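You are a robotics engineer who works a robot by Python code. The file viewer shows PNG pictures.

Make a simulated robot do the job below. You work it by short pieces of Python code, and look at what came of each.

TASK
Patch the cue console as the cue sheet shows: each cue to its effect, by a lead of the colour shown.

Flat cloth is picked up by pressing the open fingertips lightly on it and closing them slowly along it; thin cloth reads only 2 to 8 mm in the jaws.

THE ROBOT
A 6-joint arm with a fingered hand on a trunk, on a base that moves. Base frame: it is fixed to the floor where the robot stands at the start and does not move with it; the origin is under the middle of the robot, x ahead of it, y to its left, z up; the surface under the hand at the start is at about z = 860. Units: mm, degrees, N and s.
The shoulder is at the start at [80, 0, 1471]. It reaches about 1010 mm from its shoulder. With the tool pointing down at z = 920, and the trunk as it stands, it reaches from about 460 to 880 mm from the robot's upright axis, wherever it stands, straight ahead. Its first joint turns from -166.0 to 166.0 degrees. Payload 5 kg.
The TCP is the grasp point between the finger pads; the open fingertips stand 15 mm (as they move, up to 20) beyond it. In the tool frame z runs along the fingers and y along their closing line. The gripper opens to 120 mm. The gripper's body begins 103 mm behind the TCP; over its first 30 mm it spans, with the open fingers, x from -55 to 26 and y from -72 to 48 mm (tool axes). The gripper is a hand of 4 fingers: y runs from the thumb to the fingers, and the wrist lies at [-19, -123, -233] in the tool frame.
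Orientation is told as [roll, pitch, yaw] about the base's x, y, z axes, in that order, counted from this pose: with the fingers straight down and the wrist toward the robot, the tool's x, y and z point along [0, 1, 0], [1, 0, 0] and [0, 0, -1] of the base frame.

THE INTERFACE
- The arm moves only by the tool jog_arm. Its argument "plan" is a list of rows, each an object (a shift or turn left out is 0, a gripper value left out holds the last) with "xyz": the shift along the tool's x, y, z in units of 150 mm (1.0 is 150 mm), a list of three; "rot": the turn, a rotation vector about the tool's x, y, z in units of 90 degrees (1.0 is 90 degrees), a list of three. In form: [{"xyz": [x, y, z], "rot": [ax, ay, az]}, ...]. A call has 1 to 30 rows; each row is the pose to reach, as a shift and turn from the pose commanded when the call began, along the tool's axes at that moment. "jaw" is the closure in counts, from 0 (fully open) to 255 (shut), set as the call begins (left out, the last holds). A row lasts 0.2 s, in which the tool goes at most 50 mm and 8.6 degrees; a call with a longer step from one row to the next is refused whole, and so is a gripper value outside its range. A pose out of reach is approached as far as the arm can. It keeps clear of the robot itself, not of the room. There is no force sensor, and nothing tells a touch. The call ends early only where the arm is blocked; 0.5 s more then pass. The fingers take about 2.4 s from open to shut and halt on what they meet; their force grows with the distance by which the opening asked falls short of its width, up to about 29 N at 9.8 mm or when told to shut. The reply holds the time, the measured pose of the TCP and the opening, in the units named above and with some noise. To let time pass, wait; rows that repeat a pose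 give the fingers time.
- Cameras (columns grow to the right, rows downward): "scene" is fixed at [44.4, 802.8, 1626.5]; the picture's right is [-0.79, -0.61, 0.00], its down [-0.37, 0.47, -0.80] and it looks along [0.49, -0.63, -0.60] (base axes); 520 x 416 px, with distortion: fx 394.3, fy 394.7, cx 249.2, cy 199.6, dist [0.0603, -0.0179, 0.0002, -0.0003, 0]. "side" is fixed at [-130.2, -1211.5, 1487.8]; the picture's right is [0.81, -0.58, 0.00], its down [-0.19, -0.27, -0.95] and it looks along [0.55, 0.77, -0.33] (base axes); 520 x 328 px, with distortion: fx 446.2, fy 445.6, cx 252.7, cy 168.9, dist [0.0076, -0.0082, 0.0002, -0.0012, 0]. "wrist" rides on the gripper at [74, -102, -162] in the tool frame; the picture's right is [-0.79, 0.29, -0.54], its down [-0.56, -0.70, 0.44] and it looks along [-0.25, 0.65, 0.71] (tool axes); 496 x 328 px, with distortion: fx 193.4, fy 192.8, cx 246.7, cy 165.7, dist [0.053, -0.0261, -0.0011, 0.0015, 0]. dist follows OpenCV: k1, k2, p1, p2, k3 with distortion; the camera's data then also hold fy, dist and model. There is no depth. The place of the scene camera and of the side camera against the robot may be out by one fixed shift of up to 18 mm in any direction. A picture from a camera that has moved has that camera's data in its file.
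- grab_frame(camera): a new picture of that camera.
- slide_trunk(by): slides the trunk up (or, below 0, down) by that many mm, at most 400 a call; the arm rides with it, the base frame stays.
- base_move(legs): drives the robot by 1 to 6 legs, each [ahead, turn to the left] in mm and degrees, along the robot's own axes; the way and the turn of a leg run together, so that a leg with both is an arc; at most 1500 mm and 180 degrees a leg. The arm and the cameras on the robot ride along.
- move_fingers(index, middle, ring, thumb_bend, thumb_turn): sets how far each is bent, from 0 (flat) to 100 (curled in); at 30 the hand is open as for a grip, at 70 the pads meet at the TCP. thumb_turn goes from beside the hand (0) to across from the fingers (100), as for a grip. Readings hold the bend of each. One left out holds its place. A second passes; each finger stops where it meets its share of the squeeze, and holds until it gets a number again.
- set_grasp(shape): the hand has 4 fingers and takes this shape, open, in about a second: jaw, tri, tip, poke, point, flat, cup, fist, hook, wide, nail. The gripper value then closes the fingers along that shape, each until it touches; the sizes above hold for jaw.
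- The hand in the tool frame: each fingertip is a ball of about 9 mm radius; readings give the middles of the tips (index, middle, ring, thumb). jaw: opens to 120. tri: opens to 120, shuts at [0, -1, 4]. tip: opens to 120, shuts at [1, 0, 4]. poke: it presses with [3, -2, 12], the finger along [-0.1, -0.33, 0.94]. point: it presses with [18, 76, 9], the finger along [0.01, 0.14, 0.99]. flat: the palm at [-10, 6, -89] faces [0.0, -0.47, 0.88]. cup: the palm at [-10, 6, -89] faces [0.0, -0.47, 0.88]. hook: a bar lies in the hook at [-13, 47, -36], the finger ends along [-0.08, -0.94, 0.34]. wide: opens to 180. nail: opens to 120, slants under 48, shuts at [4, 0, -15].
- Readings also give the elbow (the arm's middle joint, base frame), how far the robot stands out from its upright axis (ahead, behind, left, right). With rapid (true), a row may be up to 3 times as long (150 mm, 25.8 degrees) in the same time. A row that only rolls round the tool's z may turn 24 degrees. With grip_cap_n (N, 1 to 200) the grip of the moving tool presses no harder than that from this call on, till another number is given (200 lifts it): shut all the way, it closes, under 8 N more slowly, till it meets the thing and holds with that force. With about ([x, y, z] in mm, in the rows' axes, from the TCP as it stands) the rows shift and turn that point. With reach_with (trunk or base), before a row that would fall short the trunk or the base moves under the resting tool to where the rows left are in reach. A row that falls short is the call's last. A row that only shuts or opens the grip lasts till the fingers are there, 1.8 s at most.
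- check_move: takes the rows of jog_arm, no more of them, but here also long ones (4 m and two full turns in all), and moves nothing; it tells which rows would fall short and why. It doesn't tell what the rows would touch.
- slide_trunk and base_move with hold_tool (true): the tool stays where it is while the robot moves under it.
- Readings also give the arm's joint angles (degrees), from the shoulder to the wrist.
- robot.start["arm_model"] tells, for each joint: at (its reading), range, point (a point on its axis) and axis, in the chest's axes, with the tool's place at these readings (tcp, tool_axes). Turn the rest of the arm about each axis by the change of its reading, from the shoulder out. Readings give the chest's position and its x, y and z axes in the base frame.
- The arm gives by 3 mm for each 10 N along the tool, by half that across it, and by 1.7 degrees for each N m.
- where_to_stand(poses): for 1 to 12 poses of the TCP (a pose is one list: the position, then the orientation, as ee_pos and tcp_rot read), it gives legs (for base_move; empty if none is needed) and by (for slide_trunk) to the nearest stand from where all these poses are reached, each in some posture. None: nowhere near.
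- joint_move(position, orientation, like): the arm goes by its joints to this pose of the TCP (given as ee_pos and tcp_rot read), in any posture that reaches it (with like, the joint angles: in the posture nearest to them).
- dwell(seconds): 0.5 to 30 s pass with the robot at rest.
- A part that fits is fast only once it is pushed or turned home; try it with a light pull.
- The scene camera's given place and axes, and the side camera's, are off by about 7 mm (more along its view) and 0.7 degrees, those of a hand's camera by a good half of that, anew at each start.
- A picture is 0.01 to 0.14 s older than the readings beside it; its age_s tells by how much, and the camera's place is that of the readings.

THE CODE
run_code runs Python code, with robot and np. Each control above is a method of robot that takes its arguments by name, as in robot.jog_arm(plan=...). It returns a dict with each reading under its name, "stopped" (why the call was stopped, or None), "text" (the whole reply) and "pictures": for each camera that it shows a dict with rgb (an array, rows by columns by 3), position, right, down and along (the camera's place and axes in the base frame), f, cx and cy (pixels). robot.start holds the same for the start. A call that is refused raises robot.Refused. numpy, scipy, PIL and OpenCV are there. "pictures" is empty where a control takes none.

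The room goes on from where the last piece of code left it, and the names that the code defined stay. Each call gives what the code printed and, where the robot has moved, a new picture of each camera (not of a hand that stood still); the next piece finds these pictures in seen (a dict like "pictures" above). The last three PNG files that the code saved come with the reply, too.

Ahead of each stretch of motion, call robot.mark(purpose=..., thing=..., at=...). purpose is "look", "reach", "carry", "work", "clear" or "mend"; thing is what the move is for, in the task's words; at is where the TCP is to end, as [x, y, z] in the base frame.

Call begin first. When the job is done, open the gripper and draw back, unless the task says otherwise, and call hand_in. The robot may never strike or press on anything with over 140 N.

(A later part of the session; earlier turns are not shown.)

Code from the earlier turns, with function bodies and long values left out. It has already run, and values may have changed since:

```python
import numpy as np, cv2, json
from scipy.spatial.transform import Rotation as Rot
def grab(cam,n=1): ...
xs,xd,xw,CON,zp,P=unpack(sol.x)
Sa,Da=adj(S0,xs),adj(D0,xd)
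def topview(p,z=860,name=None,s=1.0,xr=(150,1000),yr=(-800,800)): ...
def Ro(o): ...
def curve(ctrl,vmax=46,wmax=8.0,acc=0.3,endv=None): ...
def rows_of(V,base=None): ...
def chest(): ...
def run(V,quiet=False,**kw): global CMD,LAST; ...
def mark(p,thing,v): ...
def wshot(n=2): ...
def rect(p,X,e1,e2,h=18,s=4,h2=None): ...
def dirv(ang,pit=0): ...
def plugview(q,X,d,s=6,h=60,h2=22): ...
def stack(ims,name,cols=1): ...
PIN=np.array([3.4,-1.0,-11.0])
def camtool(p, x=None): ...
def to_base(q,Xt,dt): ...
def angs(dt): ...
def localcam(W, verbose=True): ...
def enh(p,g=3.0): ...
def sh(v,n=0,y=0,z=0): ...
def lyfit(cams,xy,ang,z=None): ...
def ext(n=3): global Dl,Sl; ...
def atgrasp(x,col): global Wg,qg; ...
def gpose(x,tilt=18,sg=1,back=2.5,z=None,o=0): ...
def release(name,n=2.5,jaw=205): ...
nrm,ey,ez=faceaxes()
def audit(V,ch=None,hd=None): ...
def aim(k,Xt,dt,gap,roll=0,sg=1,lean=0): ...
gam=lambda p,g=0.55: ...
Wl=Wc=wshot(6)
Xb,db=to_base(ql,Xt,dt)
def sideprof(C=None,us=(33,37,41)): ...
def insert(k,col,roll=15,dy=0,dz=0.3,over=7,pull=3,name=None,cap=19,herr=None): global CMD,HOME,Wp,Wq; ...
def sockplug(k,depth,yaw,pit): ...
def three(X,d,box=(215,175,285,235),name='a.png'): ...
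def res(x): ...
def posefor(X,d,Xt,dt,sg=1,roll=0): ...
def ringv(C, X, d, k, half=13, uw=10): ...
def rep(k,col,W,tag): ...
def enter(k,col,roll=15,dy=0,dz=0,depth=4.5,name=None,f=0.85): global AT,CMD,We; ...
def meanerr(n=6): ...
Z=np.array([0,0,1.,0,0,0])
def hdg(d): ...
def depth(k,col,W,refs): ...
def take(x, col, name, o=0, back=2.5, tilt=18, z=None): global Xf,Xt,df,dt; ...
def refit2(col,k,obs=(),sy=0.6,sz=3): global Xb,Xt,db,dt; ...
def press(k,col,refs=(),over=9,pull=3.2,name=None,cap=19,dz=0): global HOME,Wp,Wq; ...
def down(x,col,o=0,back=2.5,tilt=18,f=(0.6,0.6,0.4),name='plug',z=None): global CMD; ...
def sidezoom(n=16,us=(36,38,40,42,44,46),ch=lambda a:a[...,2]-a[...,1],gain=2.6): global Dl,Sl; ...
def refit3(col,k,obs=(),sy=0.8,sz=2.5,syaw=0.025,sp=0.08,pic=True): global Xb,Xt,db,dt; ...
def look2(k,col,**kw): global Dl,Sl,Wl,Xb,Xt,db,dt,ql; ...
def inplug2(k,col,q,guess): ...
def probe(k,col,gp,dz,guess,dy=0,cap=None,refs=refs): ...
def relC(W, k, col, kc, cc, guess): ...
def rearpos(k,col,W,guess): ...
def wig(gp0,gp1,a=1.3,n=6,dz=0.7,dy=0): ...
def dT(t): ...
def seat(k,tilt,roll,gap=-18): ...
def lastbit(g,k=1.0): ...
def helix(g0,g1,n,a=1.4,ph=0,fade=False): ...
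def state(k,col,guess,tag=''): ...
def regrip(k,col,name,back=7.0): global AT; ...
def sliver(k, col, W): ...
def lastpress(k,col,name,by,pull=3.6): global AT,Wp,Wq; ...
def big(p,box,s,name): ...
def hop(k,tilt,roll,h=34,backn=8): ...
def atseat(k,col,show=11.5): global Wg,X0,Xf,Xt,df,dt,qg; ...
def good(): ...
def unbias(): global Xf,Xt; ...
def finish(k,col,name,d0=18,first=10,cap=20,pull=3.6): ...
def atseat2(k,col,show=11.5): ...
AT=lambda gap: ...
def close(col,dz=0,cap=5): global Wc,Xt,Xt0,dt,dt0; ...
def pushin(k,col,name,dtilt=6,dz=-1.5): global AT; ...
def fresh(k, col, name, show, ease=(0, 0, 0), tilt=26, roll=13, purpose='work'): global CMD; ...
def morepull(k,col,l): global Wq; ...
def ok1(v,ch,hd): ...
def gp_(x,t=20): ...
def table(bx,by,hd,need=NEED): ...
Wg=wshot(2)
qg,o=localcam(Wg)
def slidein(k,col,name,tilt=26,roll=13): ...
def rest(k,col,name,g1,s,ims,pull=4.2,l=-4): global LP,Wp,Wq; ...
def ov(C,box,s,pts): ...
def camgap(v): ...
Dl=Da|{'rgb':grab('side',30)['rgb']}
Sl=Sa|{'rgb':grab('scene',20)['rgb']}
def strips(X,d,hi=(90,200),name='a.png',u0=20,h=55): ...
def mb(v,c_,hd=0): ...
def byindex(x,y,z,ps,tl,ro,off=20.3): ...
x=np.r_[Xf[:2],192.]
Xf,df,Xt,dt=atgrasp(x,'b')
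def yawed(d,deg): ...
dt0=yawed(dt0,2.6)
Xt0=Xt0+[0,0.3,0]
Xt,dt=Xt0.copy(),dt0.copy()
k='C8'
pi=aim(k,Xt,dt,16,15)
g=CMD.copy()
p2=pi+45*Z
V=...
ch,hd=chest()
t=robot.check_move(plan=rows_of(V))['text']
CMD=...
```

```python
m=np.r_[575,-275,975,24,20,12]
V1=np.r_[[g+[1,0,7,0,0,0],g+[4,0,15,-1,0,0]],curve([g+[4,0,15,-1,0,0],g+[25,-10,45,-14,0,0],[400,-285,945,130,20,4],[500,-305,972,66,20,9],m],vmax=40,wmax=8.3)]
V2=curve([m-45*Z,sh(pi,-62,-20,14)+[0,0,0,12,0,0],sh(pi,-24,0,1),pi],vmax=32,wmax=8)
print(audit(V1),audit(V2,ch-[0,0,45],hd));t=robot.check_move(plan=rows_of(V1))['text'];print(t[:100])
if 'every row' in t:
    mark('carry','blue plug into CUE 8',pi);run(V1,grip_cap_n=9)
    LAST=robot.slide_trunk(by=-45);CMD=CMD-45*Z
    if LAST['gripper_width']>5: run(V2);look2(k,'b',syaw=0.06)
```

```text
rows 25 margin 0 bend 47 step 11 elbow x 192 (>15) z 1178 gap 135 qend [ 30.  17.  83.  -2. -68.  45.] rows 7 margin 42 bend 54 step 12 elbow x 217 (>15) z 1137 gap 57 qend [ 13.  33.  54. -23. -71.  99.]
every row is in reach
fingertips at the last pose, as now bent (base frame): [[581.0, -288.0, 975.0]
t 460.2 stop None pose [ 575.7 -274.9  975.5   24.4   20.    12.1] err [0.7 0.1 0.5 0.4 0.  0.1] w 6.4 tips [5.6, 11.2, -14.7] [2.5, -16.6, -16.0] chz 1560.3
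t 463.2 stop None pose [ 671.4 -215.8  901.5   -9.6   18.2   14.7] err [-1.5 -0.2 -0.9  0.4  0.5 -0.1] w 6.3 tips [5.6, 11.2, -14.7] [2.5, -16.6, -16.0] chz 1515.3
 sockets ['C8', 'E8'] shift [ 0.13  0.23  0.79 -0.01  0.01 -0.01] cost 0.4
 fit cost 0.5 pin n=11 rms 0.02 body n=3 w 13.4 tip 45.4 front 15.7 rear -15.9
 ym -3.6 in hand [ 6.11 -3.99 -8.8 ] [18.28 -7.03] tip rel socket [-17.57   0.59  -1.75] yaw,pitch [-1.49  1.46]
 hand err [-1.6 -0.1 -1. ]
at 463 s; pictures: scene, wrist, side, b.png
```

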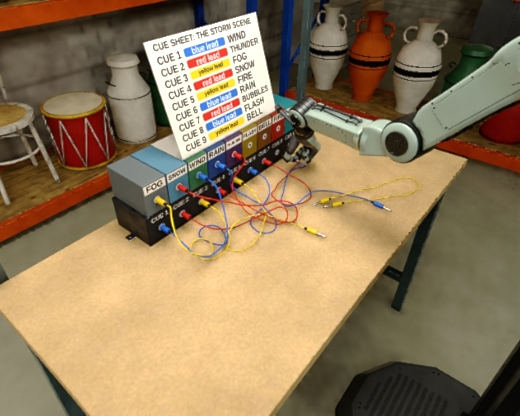

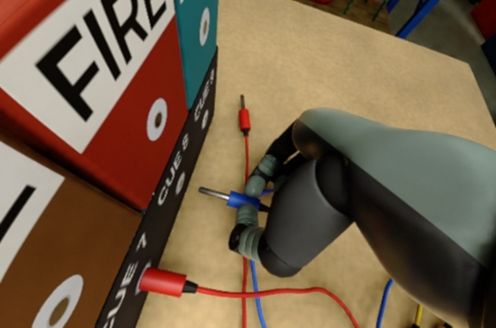

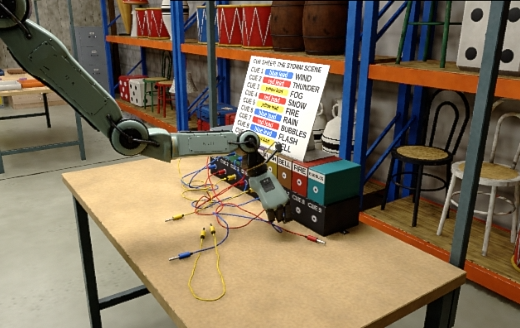

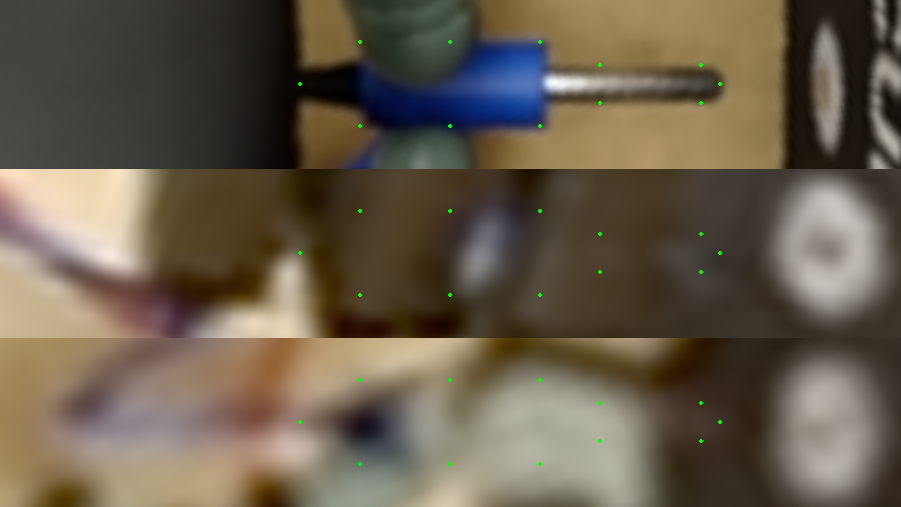

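```python
def profs(k,ud=(36,38,40,42,44),us=(-30,-24,-20,-13,34,38,42),chf=lambda a:a[...,2]-a[...,1],hi=(70,200),n=30):
    global Dl,Sl
    Dl=Da|{'rgb':grab('side',n)['rgb']};Sl=Sa|{'rgb':grab('scene',n)['rgb']};strips(Xb,db,hi)
    for C,uu in ((Dl,ud),(Sl,us)):
        e2=np.cross(Xb-C['position'],db);e2/=np.linalg.norm(e2);a,_=rect(C,Xb,db,e2,60,1,8);print(np.arange(-8,9))
        for u in uu: print(u,a[:,60+u].mean(1).round().astype(int),chf(a[:,60+u]).round().astype(int))
        print('ring',np.round(ringv(C,Xb,db,k)[:2],1))
profs(k)
```

```text
e2 [-0.   -0.51 -0.86]
e2 [-0.05 -0.6   0.8 ]
[-8 -7 -6 -5 -4 -3 -2 -1  0  1  2  3  4  5  6  7  8]
36 [21 20 18 17 17 18 22 25 26 25 22 19 17 16 15 15 16] [-9 -9 -9 -8 -8 -8 -7 -7 -6 -6 -6 -6 -6 -6 -7 -7 -7]
38 [22 21 19 18 18 19 22 27 29 29 27 24 22 20 18 17 17] [-8 -8 -8 -7 -6 -6 -6 -5 -5 -5 -5 -5 -5 -5 -6 -6 -6]
40 [24 22 21 20 20 20 22 25 27 28 27 27 26 25 22 20 18] [-7 -6 -6 -6 -5 -5 -5 -4 -4 -4 -4 -4 -4 -5 -5 -5 -5]
42 [24 23 23 22 22 22 22 23 22 22 23 25 27 27 25 22 19] [-5 -5 -5 -5 -4 -4 -4 -4 -4 -3 -4 -4 -4 -4 -4 -5 -5]
44 [24 24 23 23 22 22 21 20 19 17 18 20 23 24 23 21 18] [-4 -4 -4 -4 -4 -4 -4 -4 -3 -3 -3 -3 -4 -4 -4 -4 -5]
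ring [63.2 -1.1]
[-8 -7 -6 -5 -4 -3 -2 -1  0  1  2  3  4  5  6  7  8]
-30 [ 59  62  63  62  58  52  48  52  65  81  98 115 124 125 117  99  78] [-31 -29 -26 -23 -19 -16 -13 -11 -10 -11 -12 -15 -18 -21 -23 -25 -26]
-24 [112 113 115 113 107  97  86  76  76  87 107 126 138 138 129 112  96] [-38 -35 -31 -28 -24 -20 -16 -13 -12 -11 -12 -14 -17 -19 -20 -22 -22]
-20 [118 120 118 107  91  74  54  41  38  45  57  67  71  71  70  71  74] [-38 -35 -32 -27 -22 -18 -14 -11  -9  -8  -9 -10 -11 -13 -15 -17 -18]
-13 [115  93  73  54  38  25  17  11   6   5   9  17  29  38  49  60  73] [-30 -23 -18 -13  -7  -2   2   4   7   8   8   7   4   2  -1  -3  -7]
34 [15 13 17 25 31 36 39 42 43 44 45 44 43 40 40 41 41] [-13 -12 -11 -11 -11 -10 -10 -11 -11 -12 -12 -13 -13 -13 -13 -13 -13]
38 [ 6  8 12 15 18 20 21 23 24 23 21 17 13 11 10  9  9] [-5 -6 -7 -7 -7 -6 -7 -7 -7 -7 -8 -8 -8 -8 -8 -8 -8]
42 [ 8 10 11 13 14 17 19 21 22 21 19 17 15 13 12 12 13] [-5 -5 -5 -5 -4 -4 -4 -5 -5 -5 -5 -5 -5 -5 -5 -5 -6]
ring [63.   1.1]
at 463 s; pictures: a.png
```

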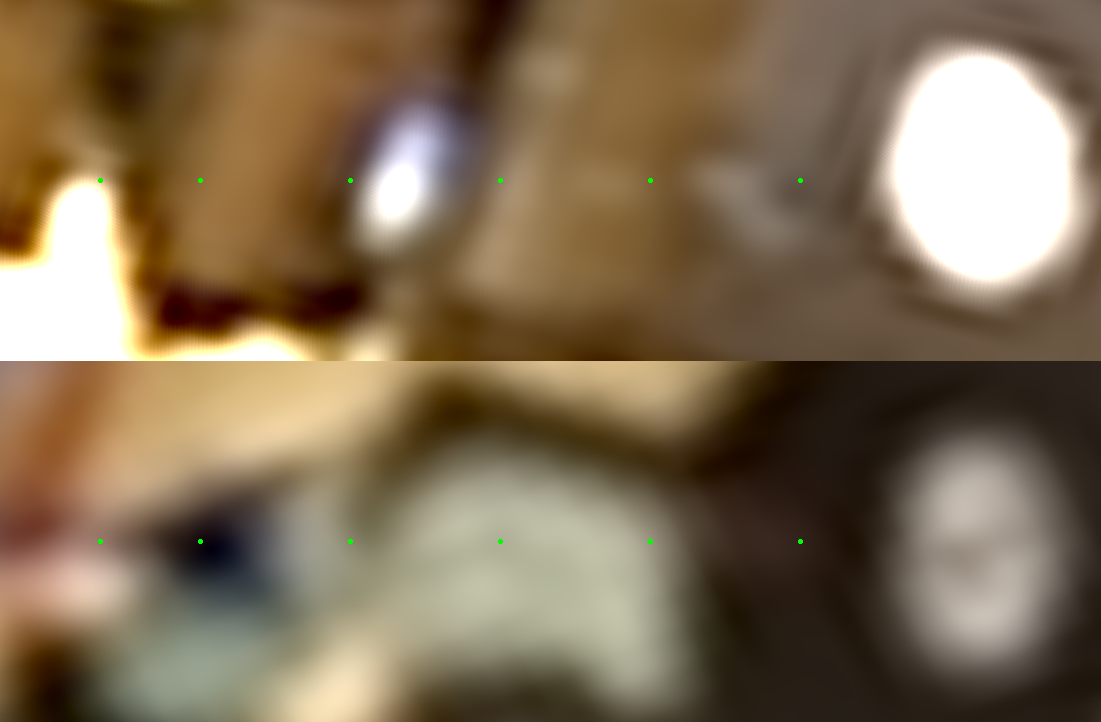

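```python
refit3('b',k,[(Dl,42,1.2,0.8),(Sl,-20,-0.3,0.6),(Sl,40,-0.2,0.9)],syaw=0.06,pic=False)
enter(k,'b',roll=15,name='blue plug into CUE 8',f=0.9);print(camgap(AT(-4.5)),camgap(AT(-21.3)),AT(-21.3))
```

```text
fit cost 0.8 pin n=11 rms 0.03 body n=3 w 13.5 tip 45.5 front 15.6 rear -16.1
 ym -3.6 in hand [ 5.97 -3.73 -8.36] [18.79 -6.68] tip rel socket [-17.59   0.3   -2.72] yaw,pitch [-1.7   0.88]
  rows 1 margin 35 bend 37 step 0 elbow x 374 (>15) z 1240 gap 16 qend [ 13.  42.  37. -24. -64. 100.]
t 464.7 stop None pose [ 695.5 -218.2  905.1   -7.7   17.4   14.7] err [ 2.1 -0.4  0.2  0.4  0.4 -0.1] w 6.3 tips [5.6, 11.2, -14.7] [2.5, -16.6, -16.0] chz 1515.3
  entered slip 0.0 side [-0.4 -0.1 -0.2] pin [-0.4 -0.4 -0.5 -0.4 -0.5] showing 23.1 (hc 14) abs 22.7 load [ 2.1 -0.2  2. ] w 6.3
23.794088440027508 6.997434837342894 [ 710.17 -218.18  904.86   -8.06   17.01   14.83]
at 465 s; pictures: scene, wrist, side, a.png
```

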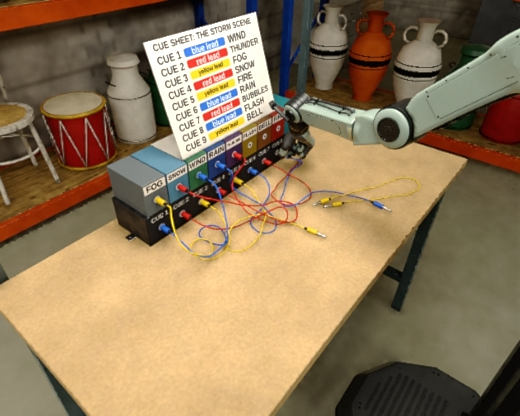

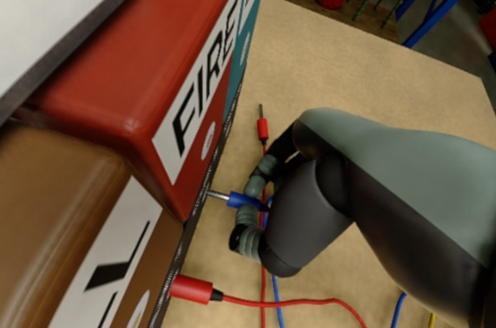

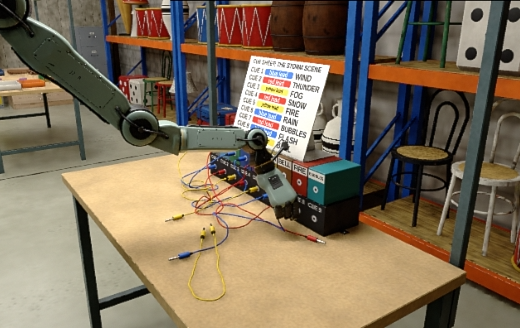

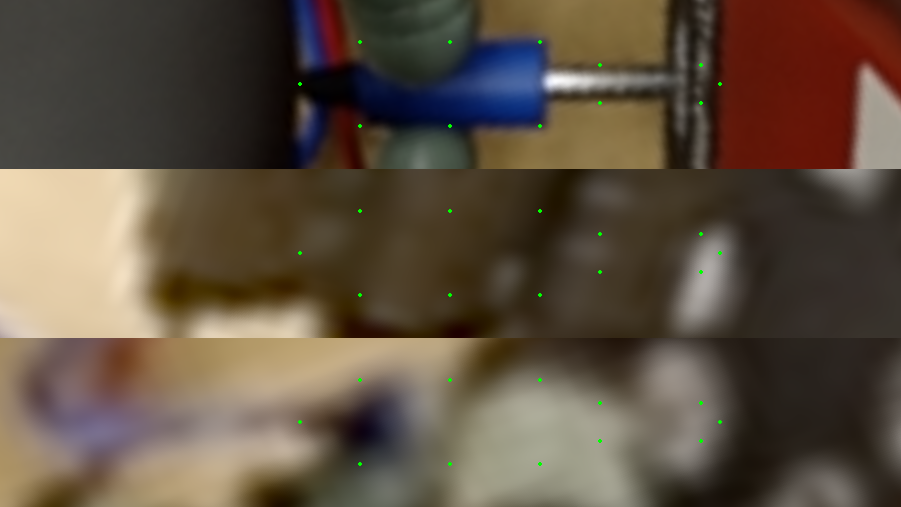

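```python
CMD=CMD+np.r_[1.8,0,0.6,0,0,0]
AT0=AT;AT=lambda gap:AT0(gap)+np.r_[0,0,0.3,0,5.5*np.clip((-gap-8)/11,0,1),0]
print(camgap(AT(-21.3)))
print(slidein(k,'b','blue plug in CUE 8',tilt=26,roll=15))
```

```text
24.89871955489491
  slid in showing 12.3 (front says 13.4) load [-4.2  0.3 -0.3] [-3.1  1.4 -1.2] in tool [ 5.7 -3.5 -8.2] w 6.5
 sockets ['E8', 'E9'] shift [ 0.74  1.14 -0.25 -0.    0.01 -0.  ] cost 0.8
 fit cost 0.3 pin n=1 rms 0.15 body n=3 w 13.6 tip nan front 15.7 rear -16.2
 off [ 0.9  0.  -0. ] hdg -1.1 in tool [  7.49  -3.86 -10.57] [26.04  0.04] he [ 0.7 -1.6  0.2]
 unbiased [  6.49  -3.86 -11.05]
t 469.3 stop None pose [ 703.7 -213.9  899.8   -1.2   26.1   15. ] err [-1.1  0.4 -0.8 -0.1  0.1 -0. ] w 9.8 tips [6.8, 11.6, -15.4] [2.8, -16.3, -16.9] chz 1514.7
 fix [-1.   1.9 -0.9] depth 17.5 rows 2 margin 44 bend 46 step 2 elbow x 333 (>15) z 1200 gap 12 qend [ 14.  35.  46. -22. -56.  97.]
  half showing 5.6 (front says 5.0) load [-4.4 -1.8 -1.6] [-4.7 -1.3 -1.1] in tool [ 10.7  -1.8 -12.8] w 8.7
  pressed showing -0.3 (front says 0.1) load [-5.8 -1.8 -0.5] [-5.5 -2.1 -1.1] in tool [  9.7  -2.8 -11.7] w 8.8
  pulled showing -0.3 (front says 0.4) load [3.5 0.4 0.1] [ 3.6 -1.5  0.6] in tool [ 10.5  -0.2 -11.3] w 7.3
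True
at 473 s; pictures: scene, wrist, side, b.png, a.png
```

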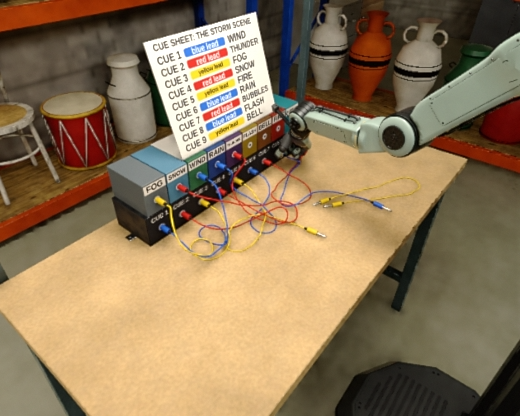

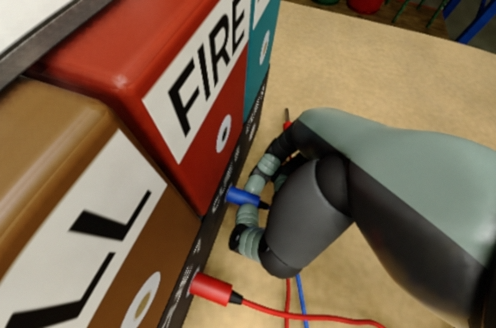

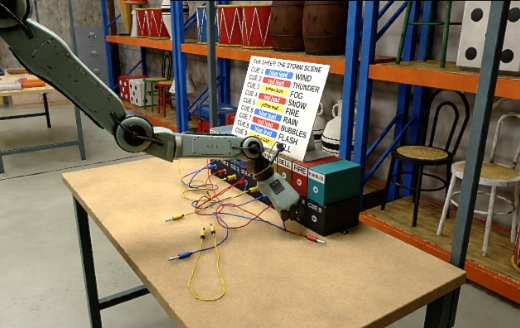

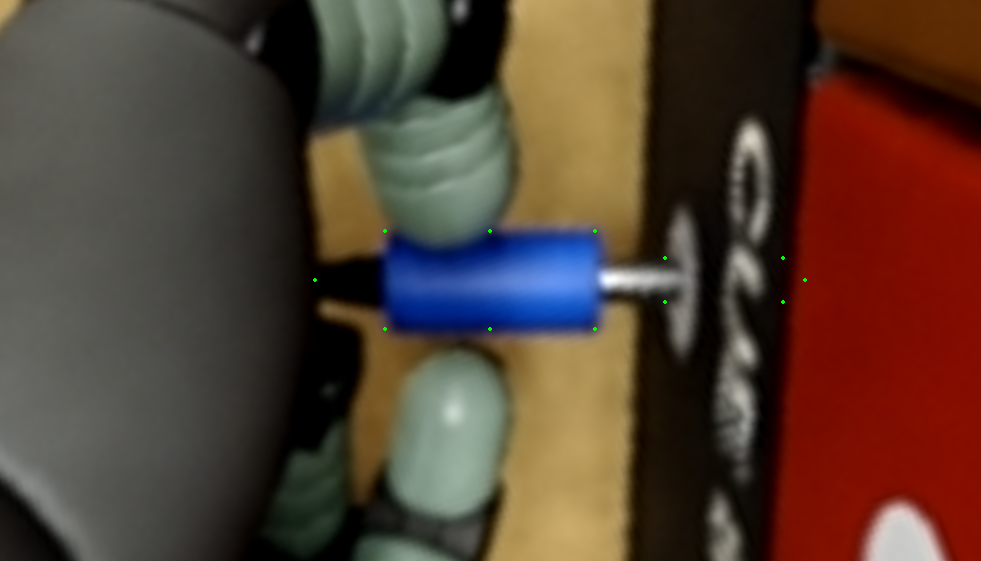

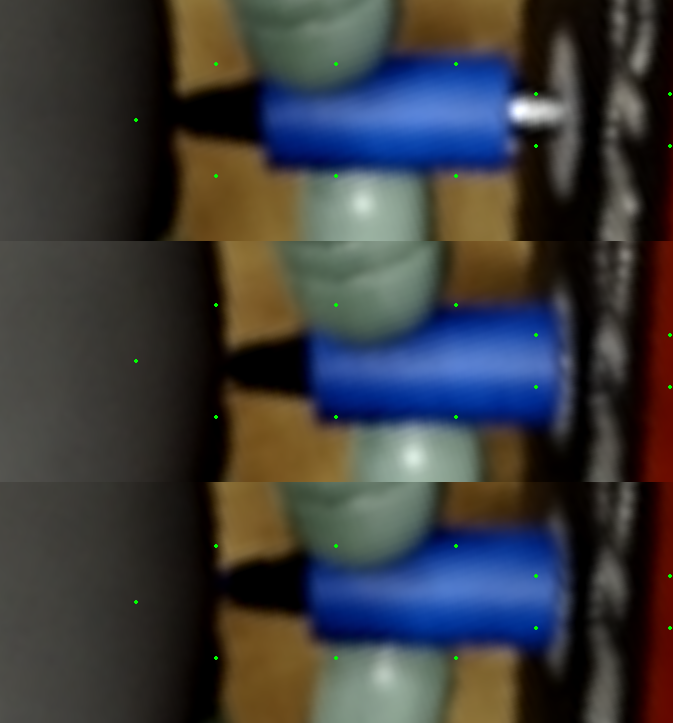

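```python
release('blue plug in CUE 8',3.2,jaw=203)
ext(16)
stack([topview(gam(Sl,0.8),zp,None,2.2,(280,720),(-360,0)),topview(gam(Dl,0.8),zp,None,2.2,(280,720),(-360,0))],'a.png',2)
big(gam(Dl,0.8),(160,180,300,310),8,'b.png')
```

```text
at 474 s; pictures: scene, wrist, side, a.png, b.png
```

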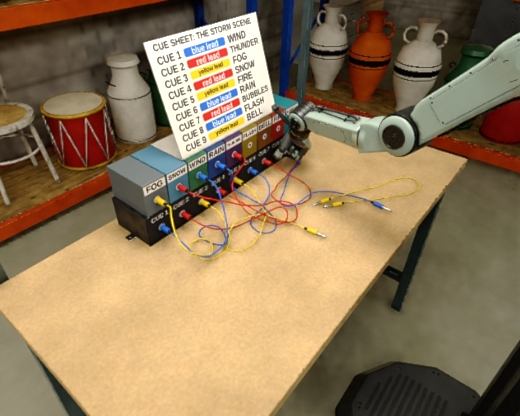

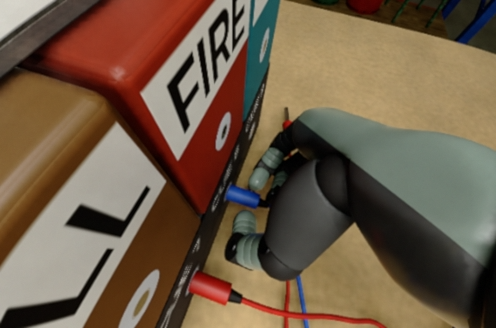

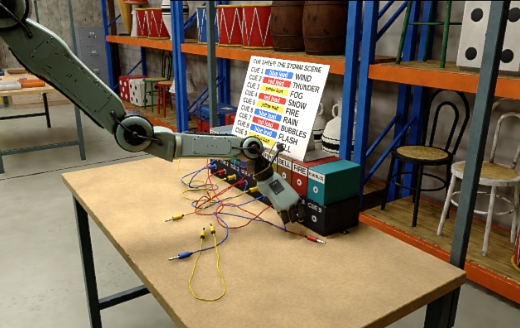

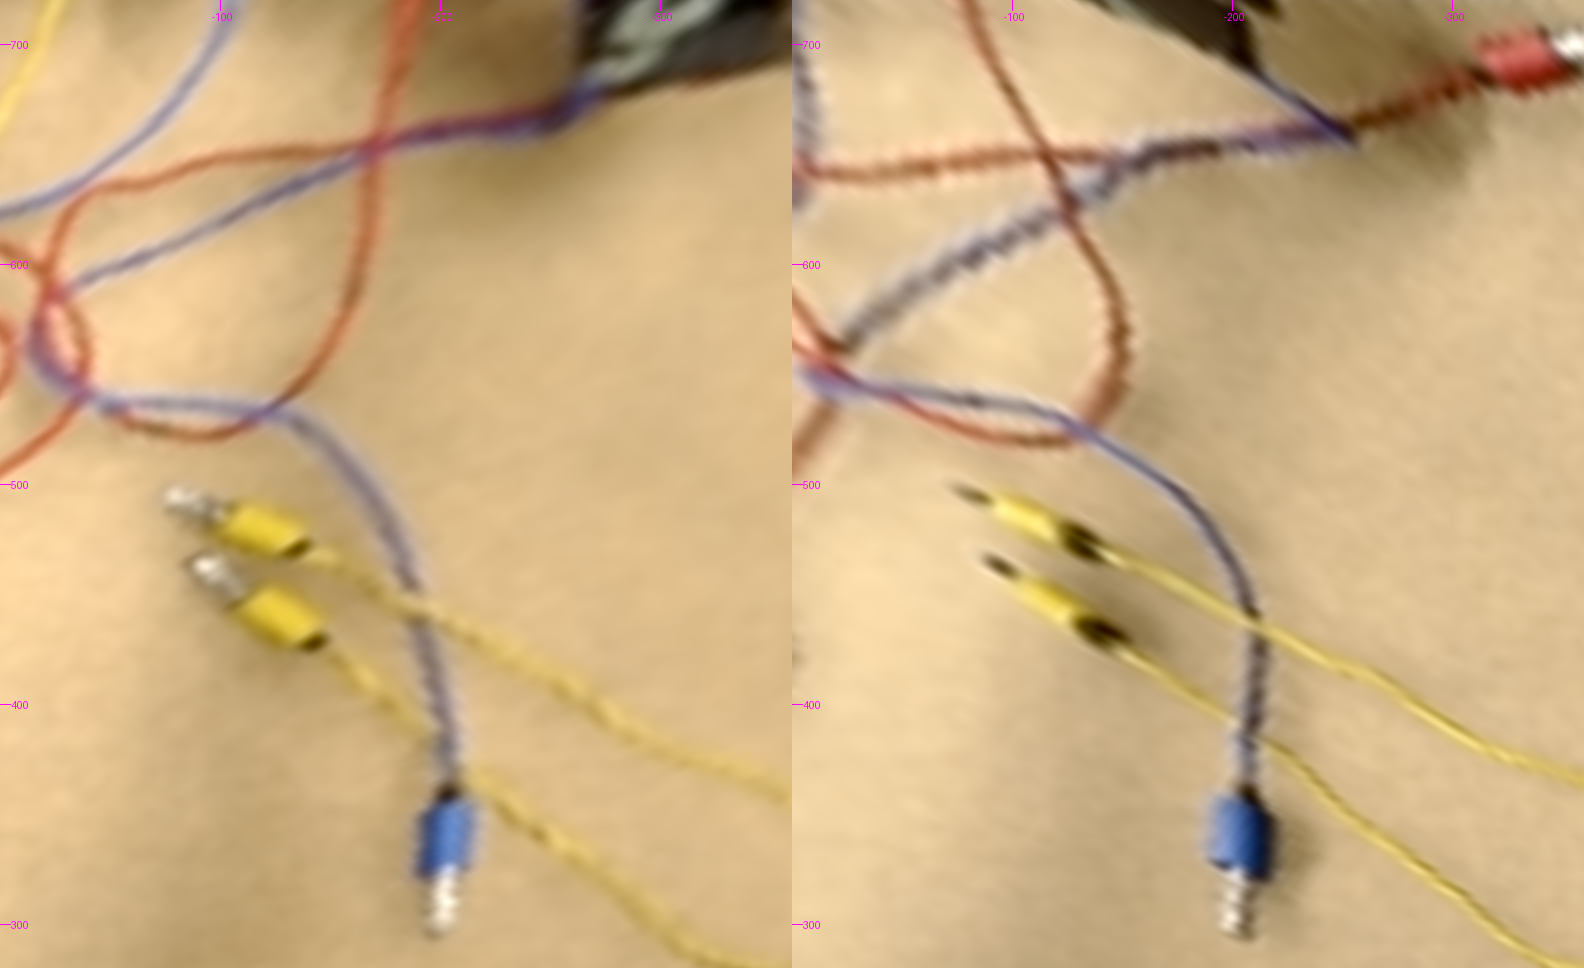

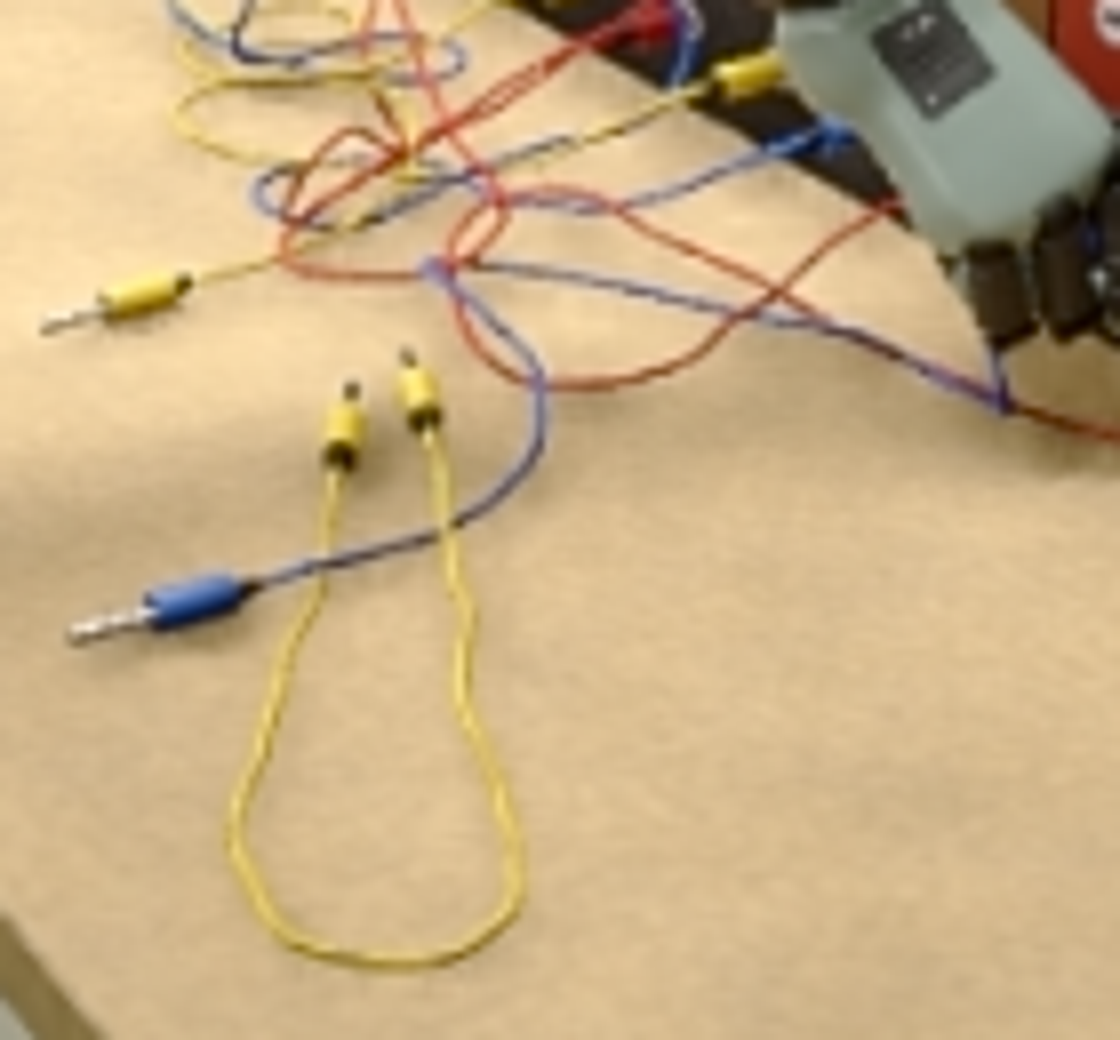

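```python
y1=lyfit([Sl,Dl],(481,-116),70);y2=lyfit([Sl,Dl],(442,-126),58);print(y1,y2)
y1=np.array([481.5,-116,70.]);y2=np.array([442,-126,58.])
g=gpose(y1,20,back=3.5,z=866.2);h=gpose(y1,20,back=-30,z=893)
c0=CMD.copy();u0=np.r_[-Ro(CMD[3:])[:,2],0,0,0]
V=curve([c0,sh(c0+u0*22,-3),sh(c0+u0*50,-35)+[0,0,0,5,0,-2],[570,-130,955,42,22,5],h+[8,-4,25,-4,0,0],h],vmax=44)
print(audit(V),min(camgap(v) for v in V))
mark('reach','yellow plug for CUE 9',g);run(V,jaw=212)
W=wshot(4);qw,o=localcam(W);print('he',to_base(qw,PIN,nrm)[0]-CMD[:3])
topview(qw,zp,'a.png',6,(400,570),(-180,-20))
```

```text
[ 480.2  -115.92   67.06] [ 441.86 -125.75   61.85]
rows 12 margin 45 bend 54 step 12 elbow x 86 (>15) z 1106 gap 29 qend [ 23.  -5.  99.  21. -58.  -2.] 48.00265905712208
t 477.2 stop None pose [491.5 -88.2 893.7  70.3  19.9  -0.1] err [-0.3 -0.4  0.7  0.3 -0.1 -0.1] w 21.6 tips [4.7, 20.1, -15.1] [2.4, -19.8, -17.1] chz 1514.9
 sockets ['C9', 'E8', 'E9'] shift [-0.91  0.26  0.1   0.01  0.03  0.03] cost 1.0
he [-0.06 -0.32  0.68]
at 477 s; pictures: scene, wrist, side, a.png
```

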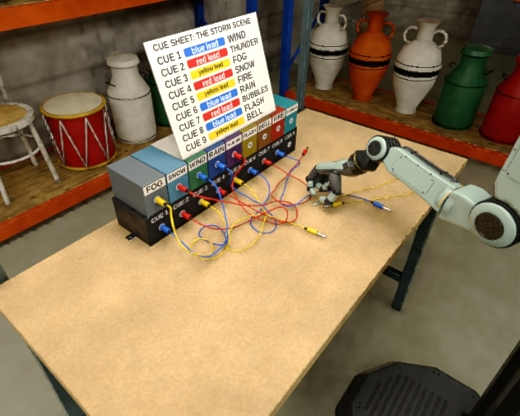

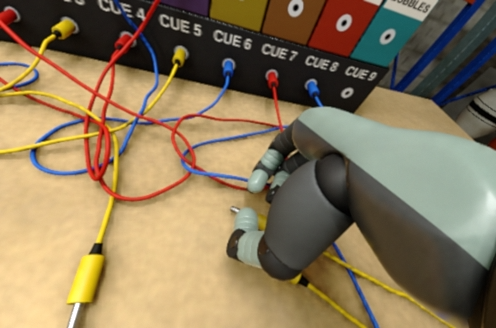

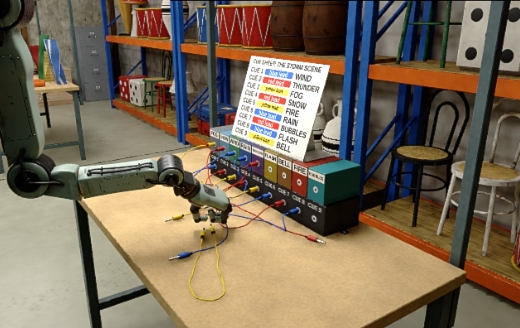

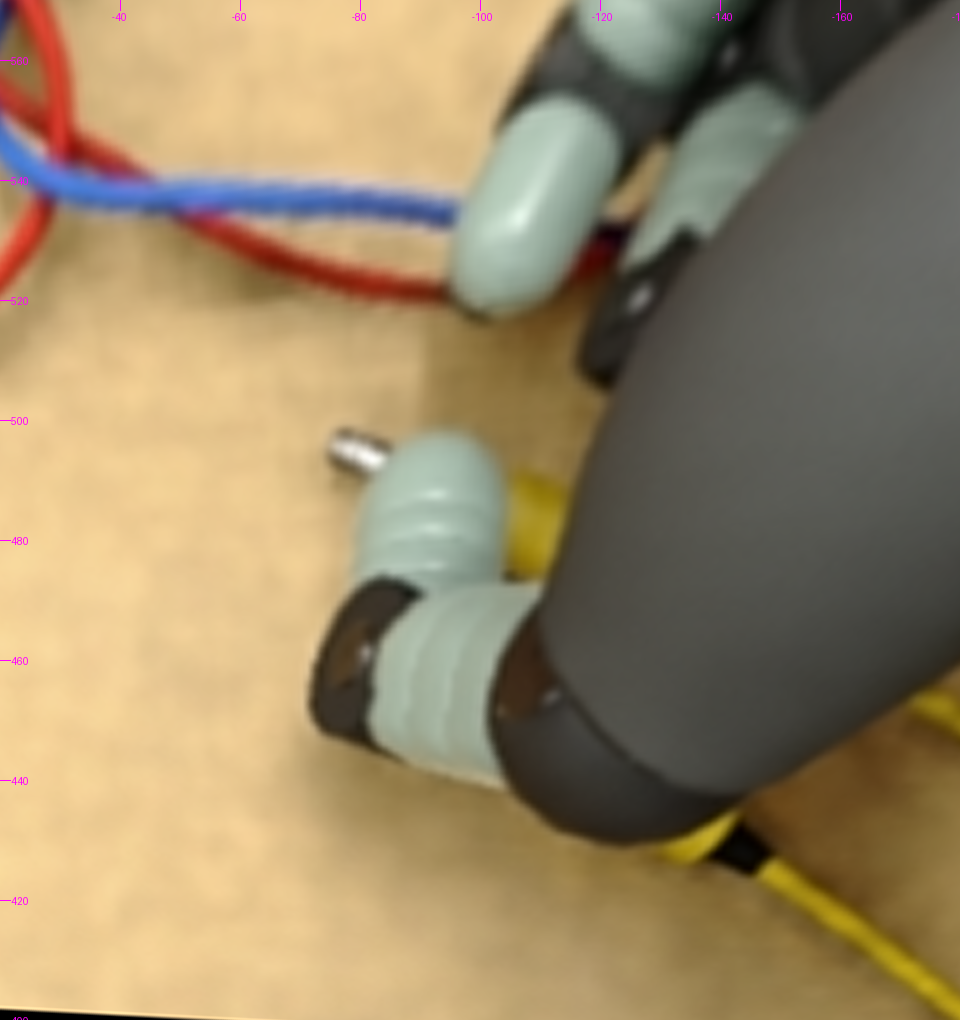

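```python
y1=np.array([479.7,-116.5,68.])
P=[gpose(y1,20,back=b_,z=z_) for b_,z_ in ((-33,882),(-35,873),(-33,867.6),(-26,867),(-16,866.7),(-6,866.5),(1,866.3),(3.5,866.2))]
run(P)
Xf,df,Xt,dt=atgrasp(y1,'y');print('he',to_base(qg,PIN,nrm)[0]-CMD[:3]);plugview(enh(qg,1.0),Xf,df,s=7,h=65,h2=55).save('a.png');ext(6);big(gam(Sl,0.8),(280,150,400,230),9,'b.png')
```

```text
t 479.0 stop None pose [ 479.8 -120.4  865.9   68.5   20.    -0.7] err [ 1.4 -0.7 -0.3  0.5  0.  -0.7] w 20.4 tips [4.0, 18.5, -14.2] [2.4, -19.8, -17.1] chz 1515.7
 sockets ['C9'] shift [-0.97 -0.28  0.29  0.02 -0.    0.04] cost 0.6
 fit cost 3.8 pin n=4 rms 0.36 body n=2 w 14.4 tip 44.8 front 15.7 rear -12.3
 plug [ 476.75 -129.66  867.17] ang 70.8 in tool [ -6.39   0.01 -14.58] [19.92 -2.27]
he [1.24 0.15 0.93]
at 479 s; pictures: scene, wrist, side, a.png, b.png
```

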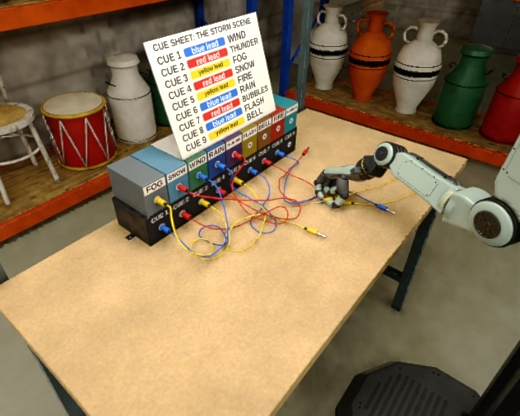

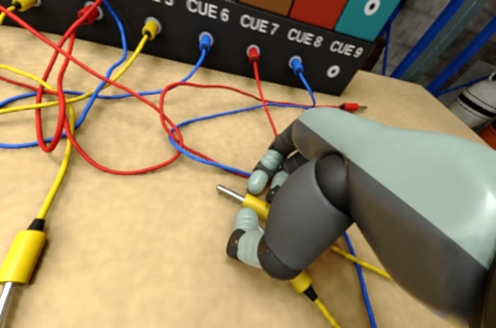

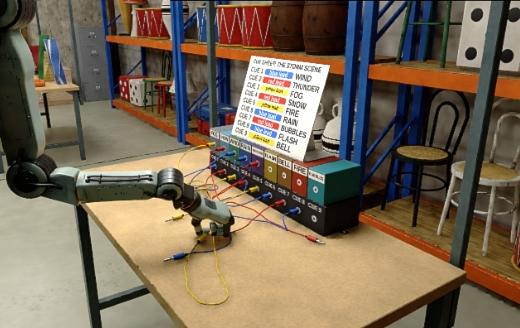

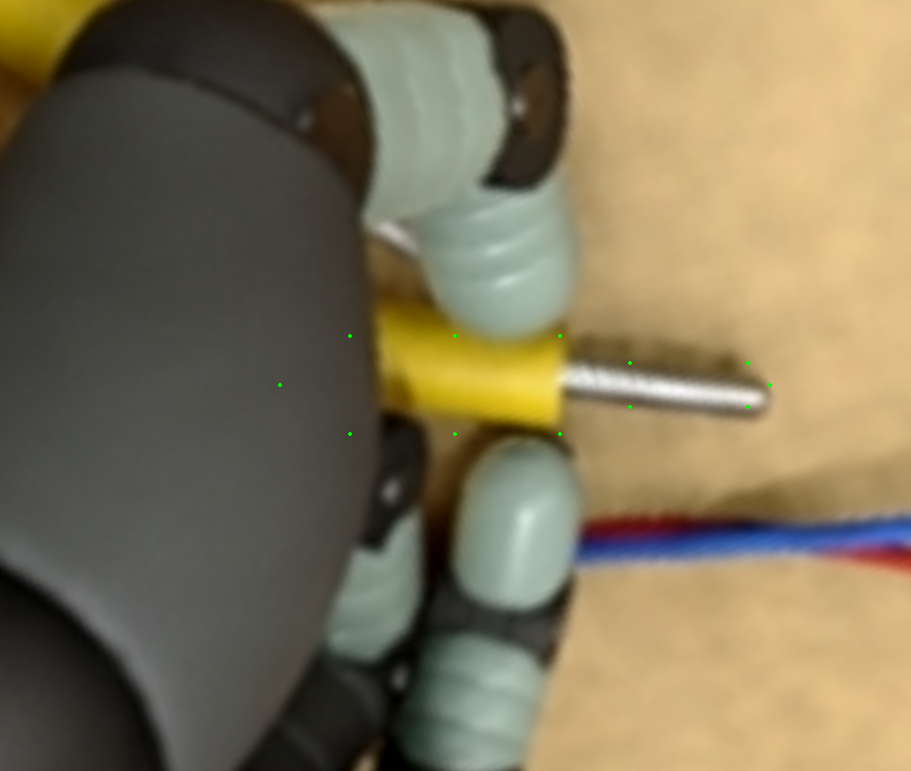

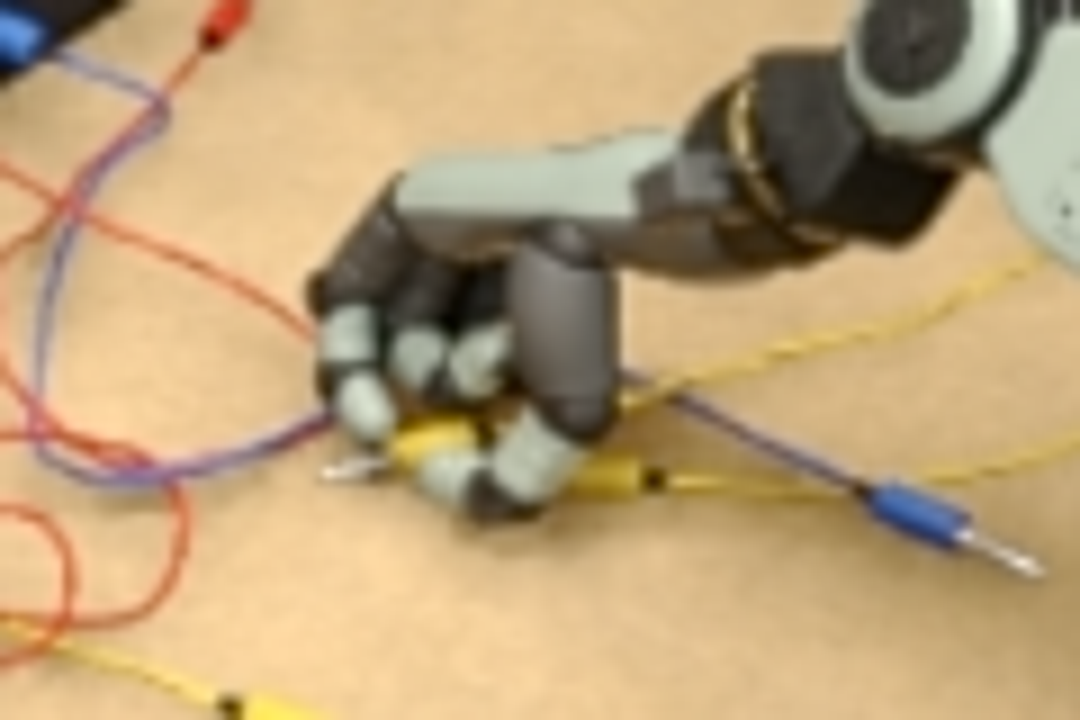

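```python
CMD=CMD+np.r_[1.0,0,0.2,0,0,0]
x=np.array([474,-128.6,65.]);g=gpose(x,20,back=3,z=866.3)
a=CMD+(g-CMD)*0.3+[0,0,1.4,0,0,-3];b=g+[0,0,1.2,0,0,-3]
run([a,(a+b)/2,b,g+[0,0,0,0,0,-0.5]])
Xf,df,Xt,dt=atgrasp(x,'y');print('he',to_base(qg,PIN,nrm)[0]-CMD[:3]);plugview(enh(qg,1.0),Xf,df,s=7,h=65,h2=55).save('a.png')
```

```text
t 480.3 stop None pose [ 471.2 -131.5  864.3   65.    20.1   -0.6] err [-1.5 -0.1 -2.   0.   0.1 -0.1] w 21.6 tips [4.9, 18.8, -16.1] [4.7, -20.6, -16.6] chz 1515.7
 sockets ['C9'] shift [-0.83 -0.2   0.23  0.01 -0.01  0.03] cost 0.5
 fit cost 1.4 pin n=2 rms 0.24 body n=3 w 14.8 tip 45.0 front 15.8 rear -17.1
 plug [ 474.3  -127.76  867.17] ang 62.2 in tool [  7.9   -0.54 -10.89] [20.    2.74]
he [-0.64 -0.12 -0.57]
at 480 s; pictures: scene, wrist, side, a.png
```

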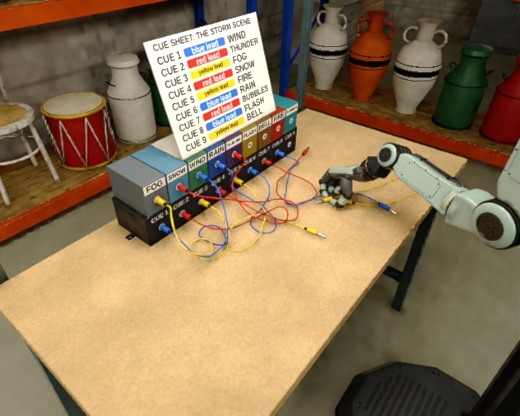

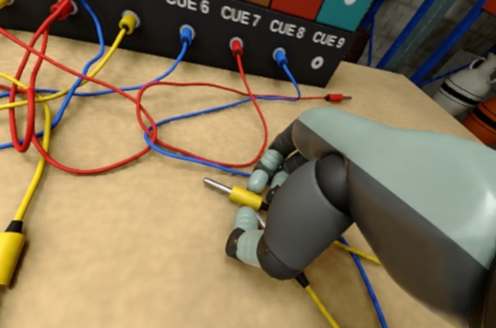

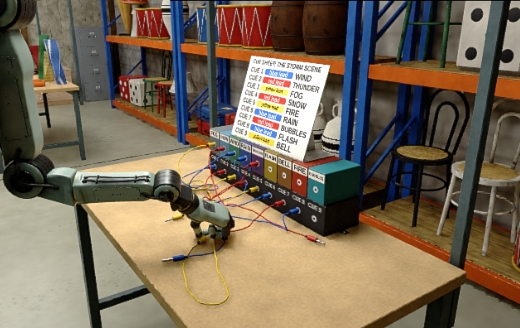

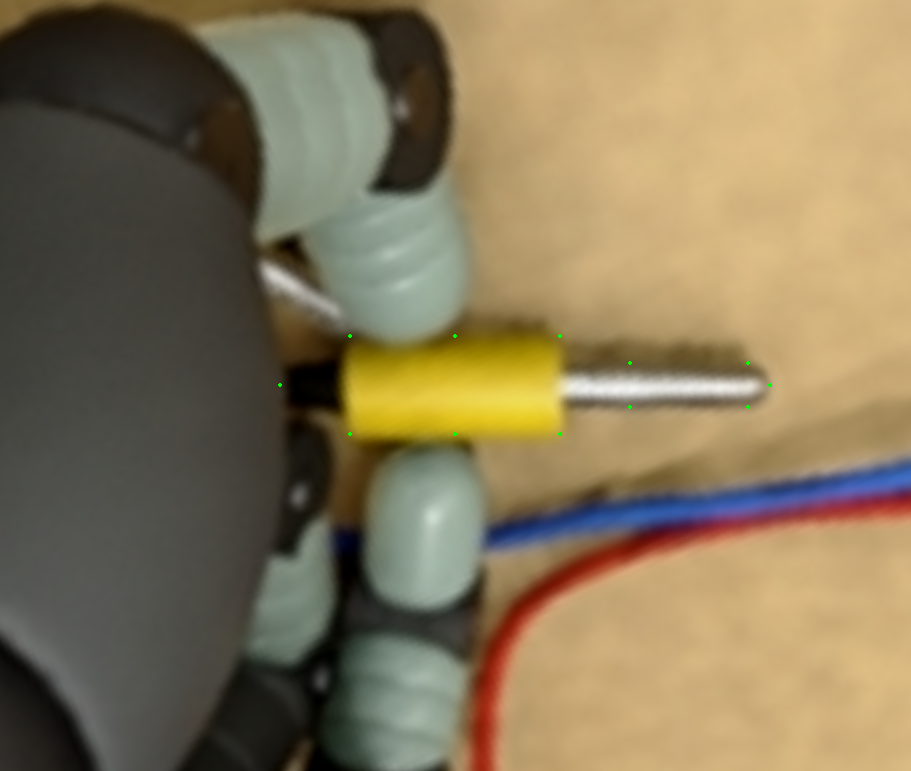

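```python
run([CMD+np.r_[2.2*dirv(63)[:2],0.5,-1.5,0,0.5]],quiet=True);Xt=Xt-[2.1,0,0.7]
w=close('y');plugview(enh(camtool(Wc),1.0),Xt,dt,s=7,h=65,h2=50).save('a.png')
```

```text
fit cost 1.7 pin n=4 rms 0.17 body n=3 w 14.8 tip 45.3 front 15.6 rear -17.8
 closed w 10.6 [5.4, 12.3, -14.5] [3.0, -17.4, -16.7] in tool [  6.47  -3.03 -10.79] [20.3  -2.16] ym -3.4 hz 12.1/12.4
at 482 s; pictures: scene, wrist, side, a.png
```

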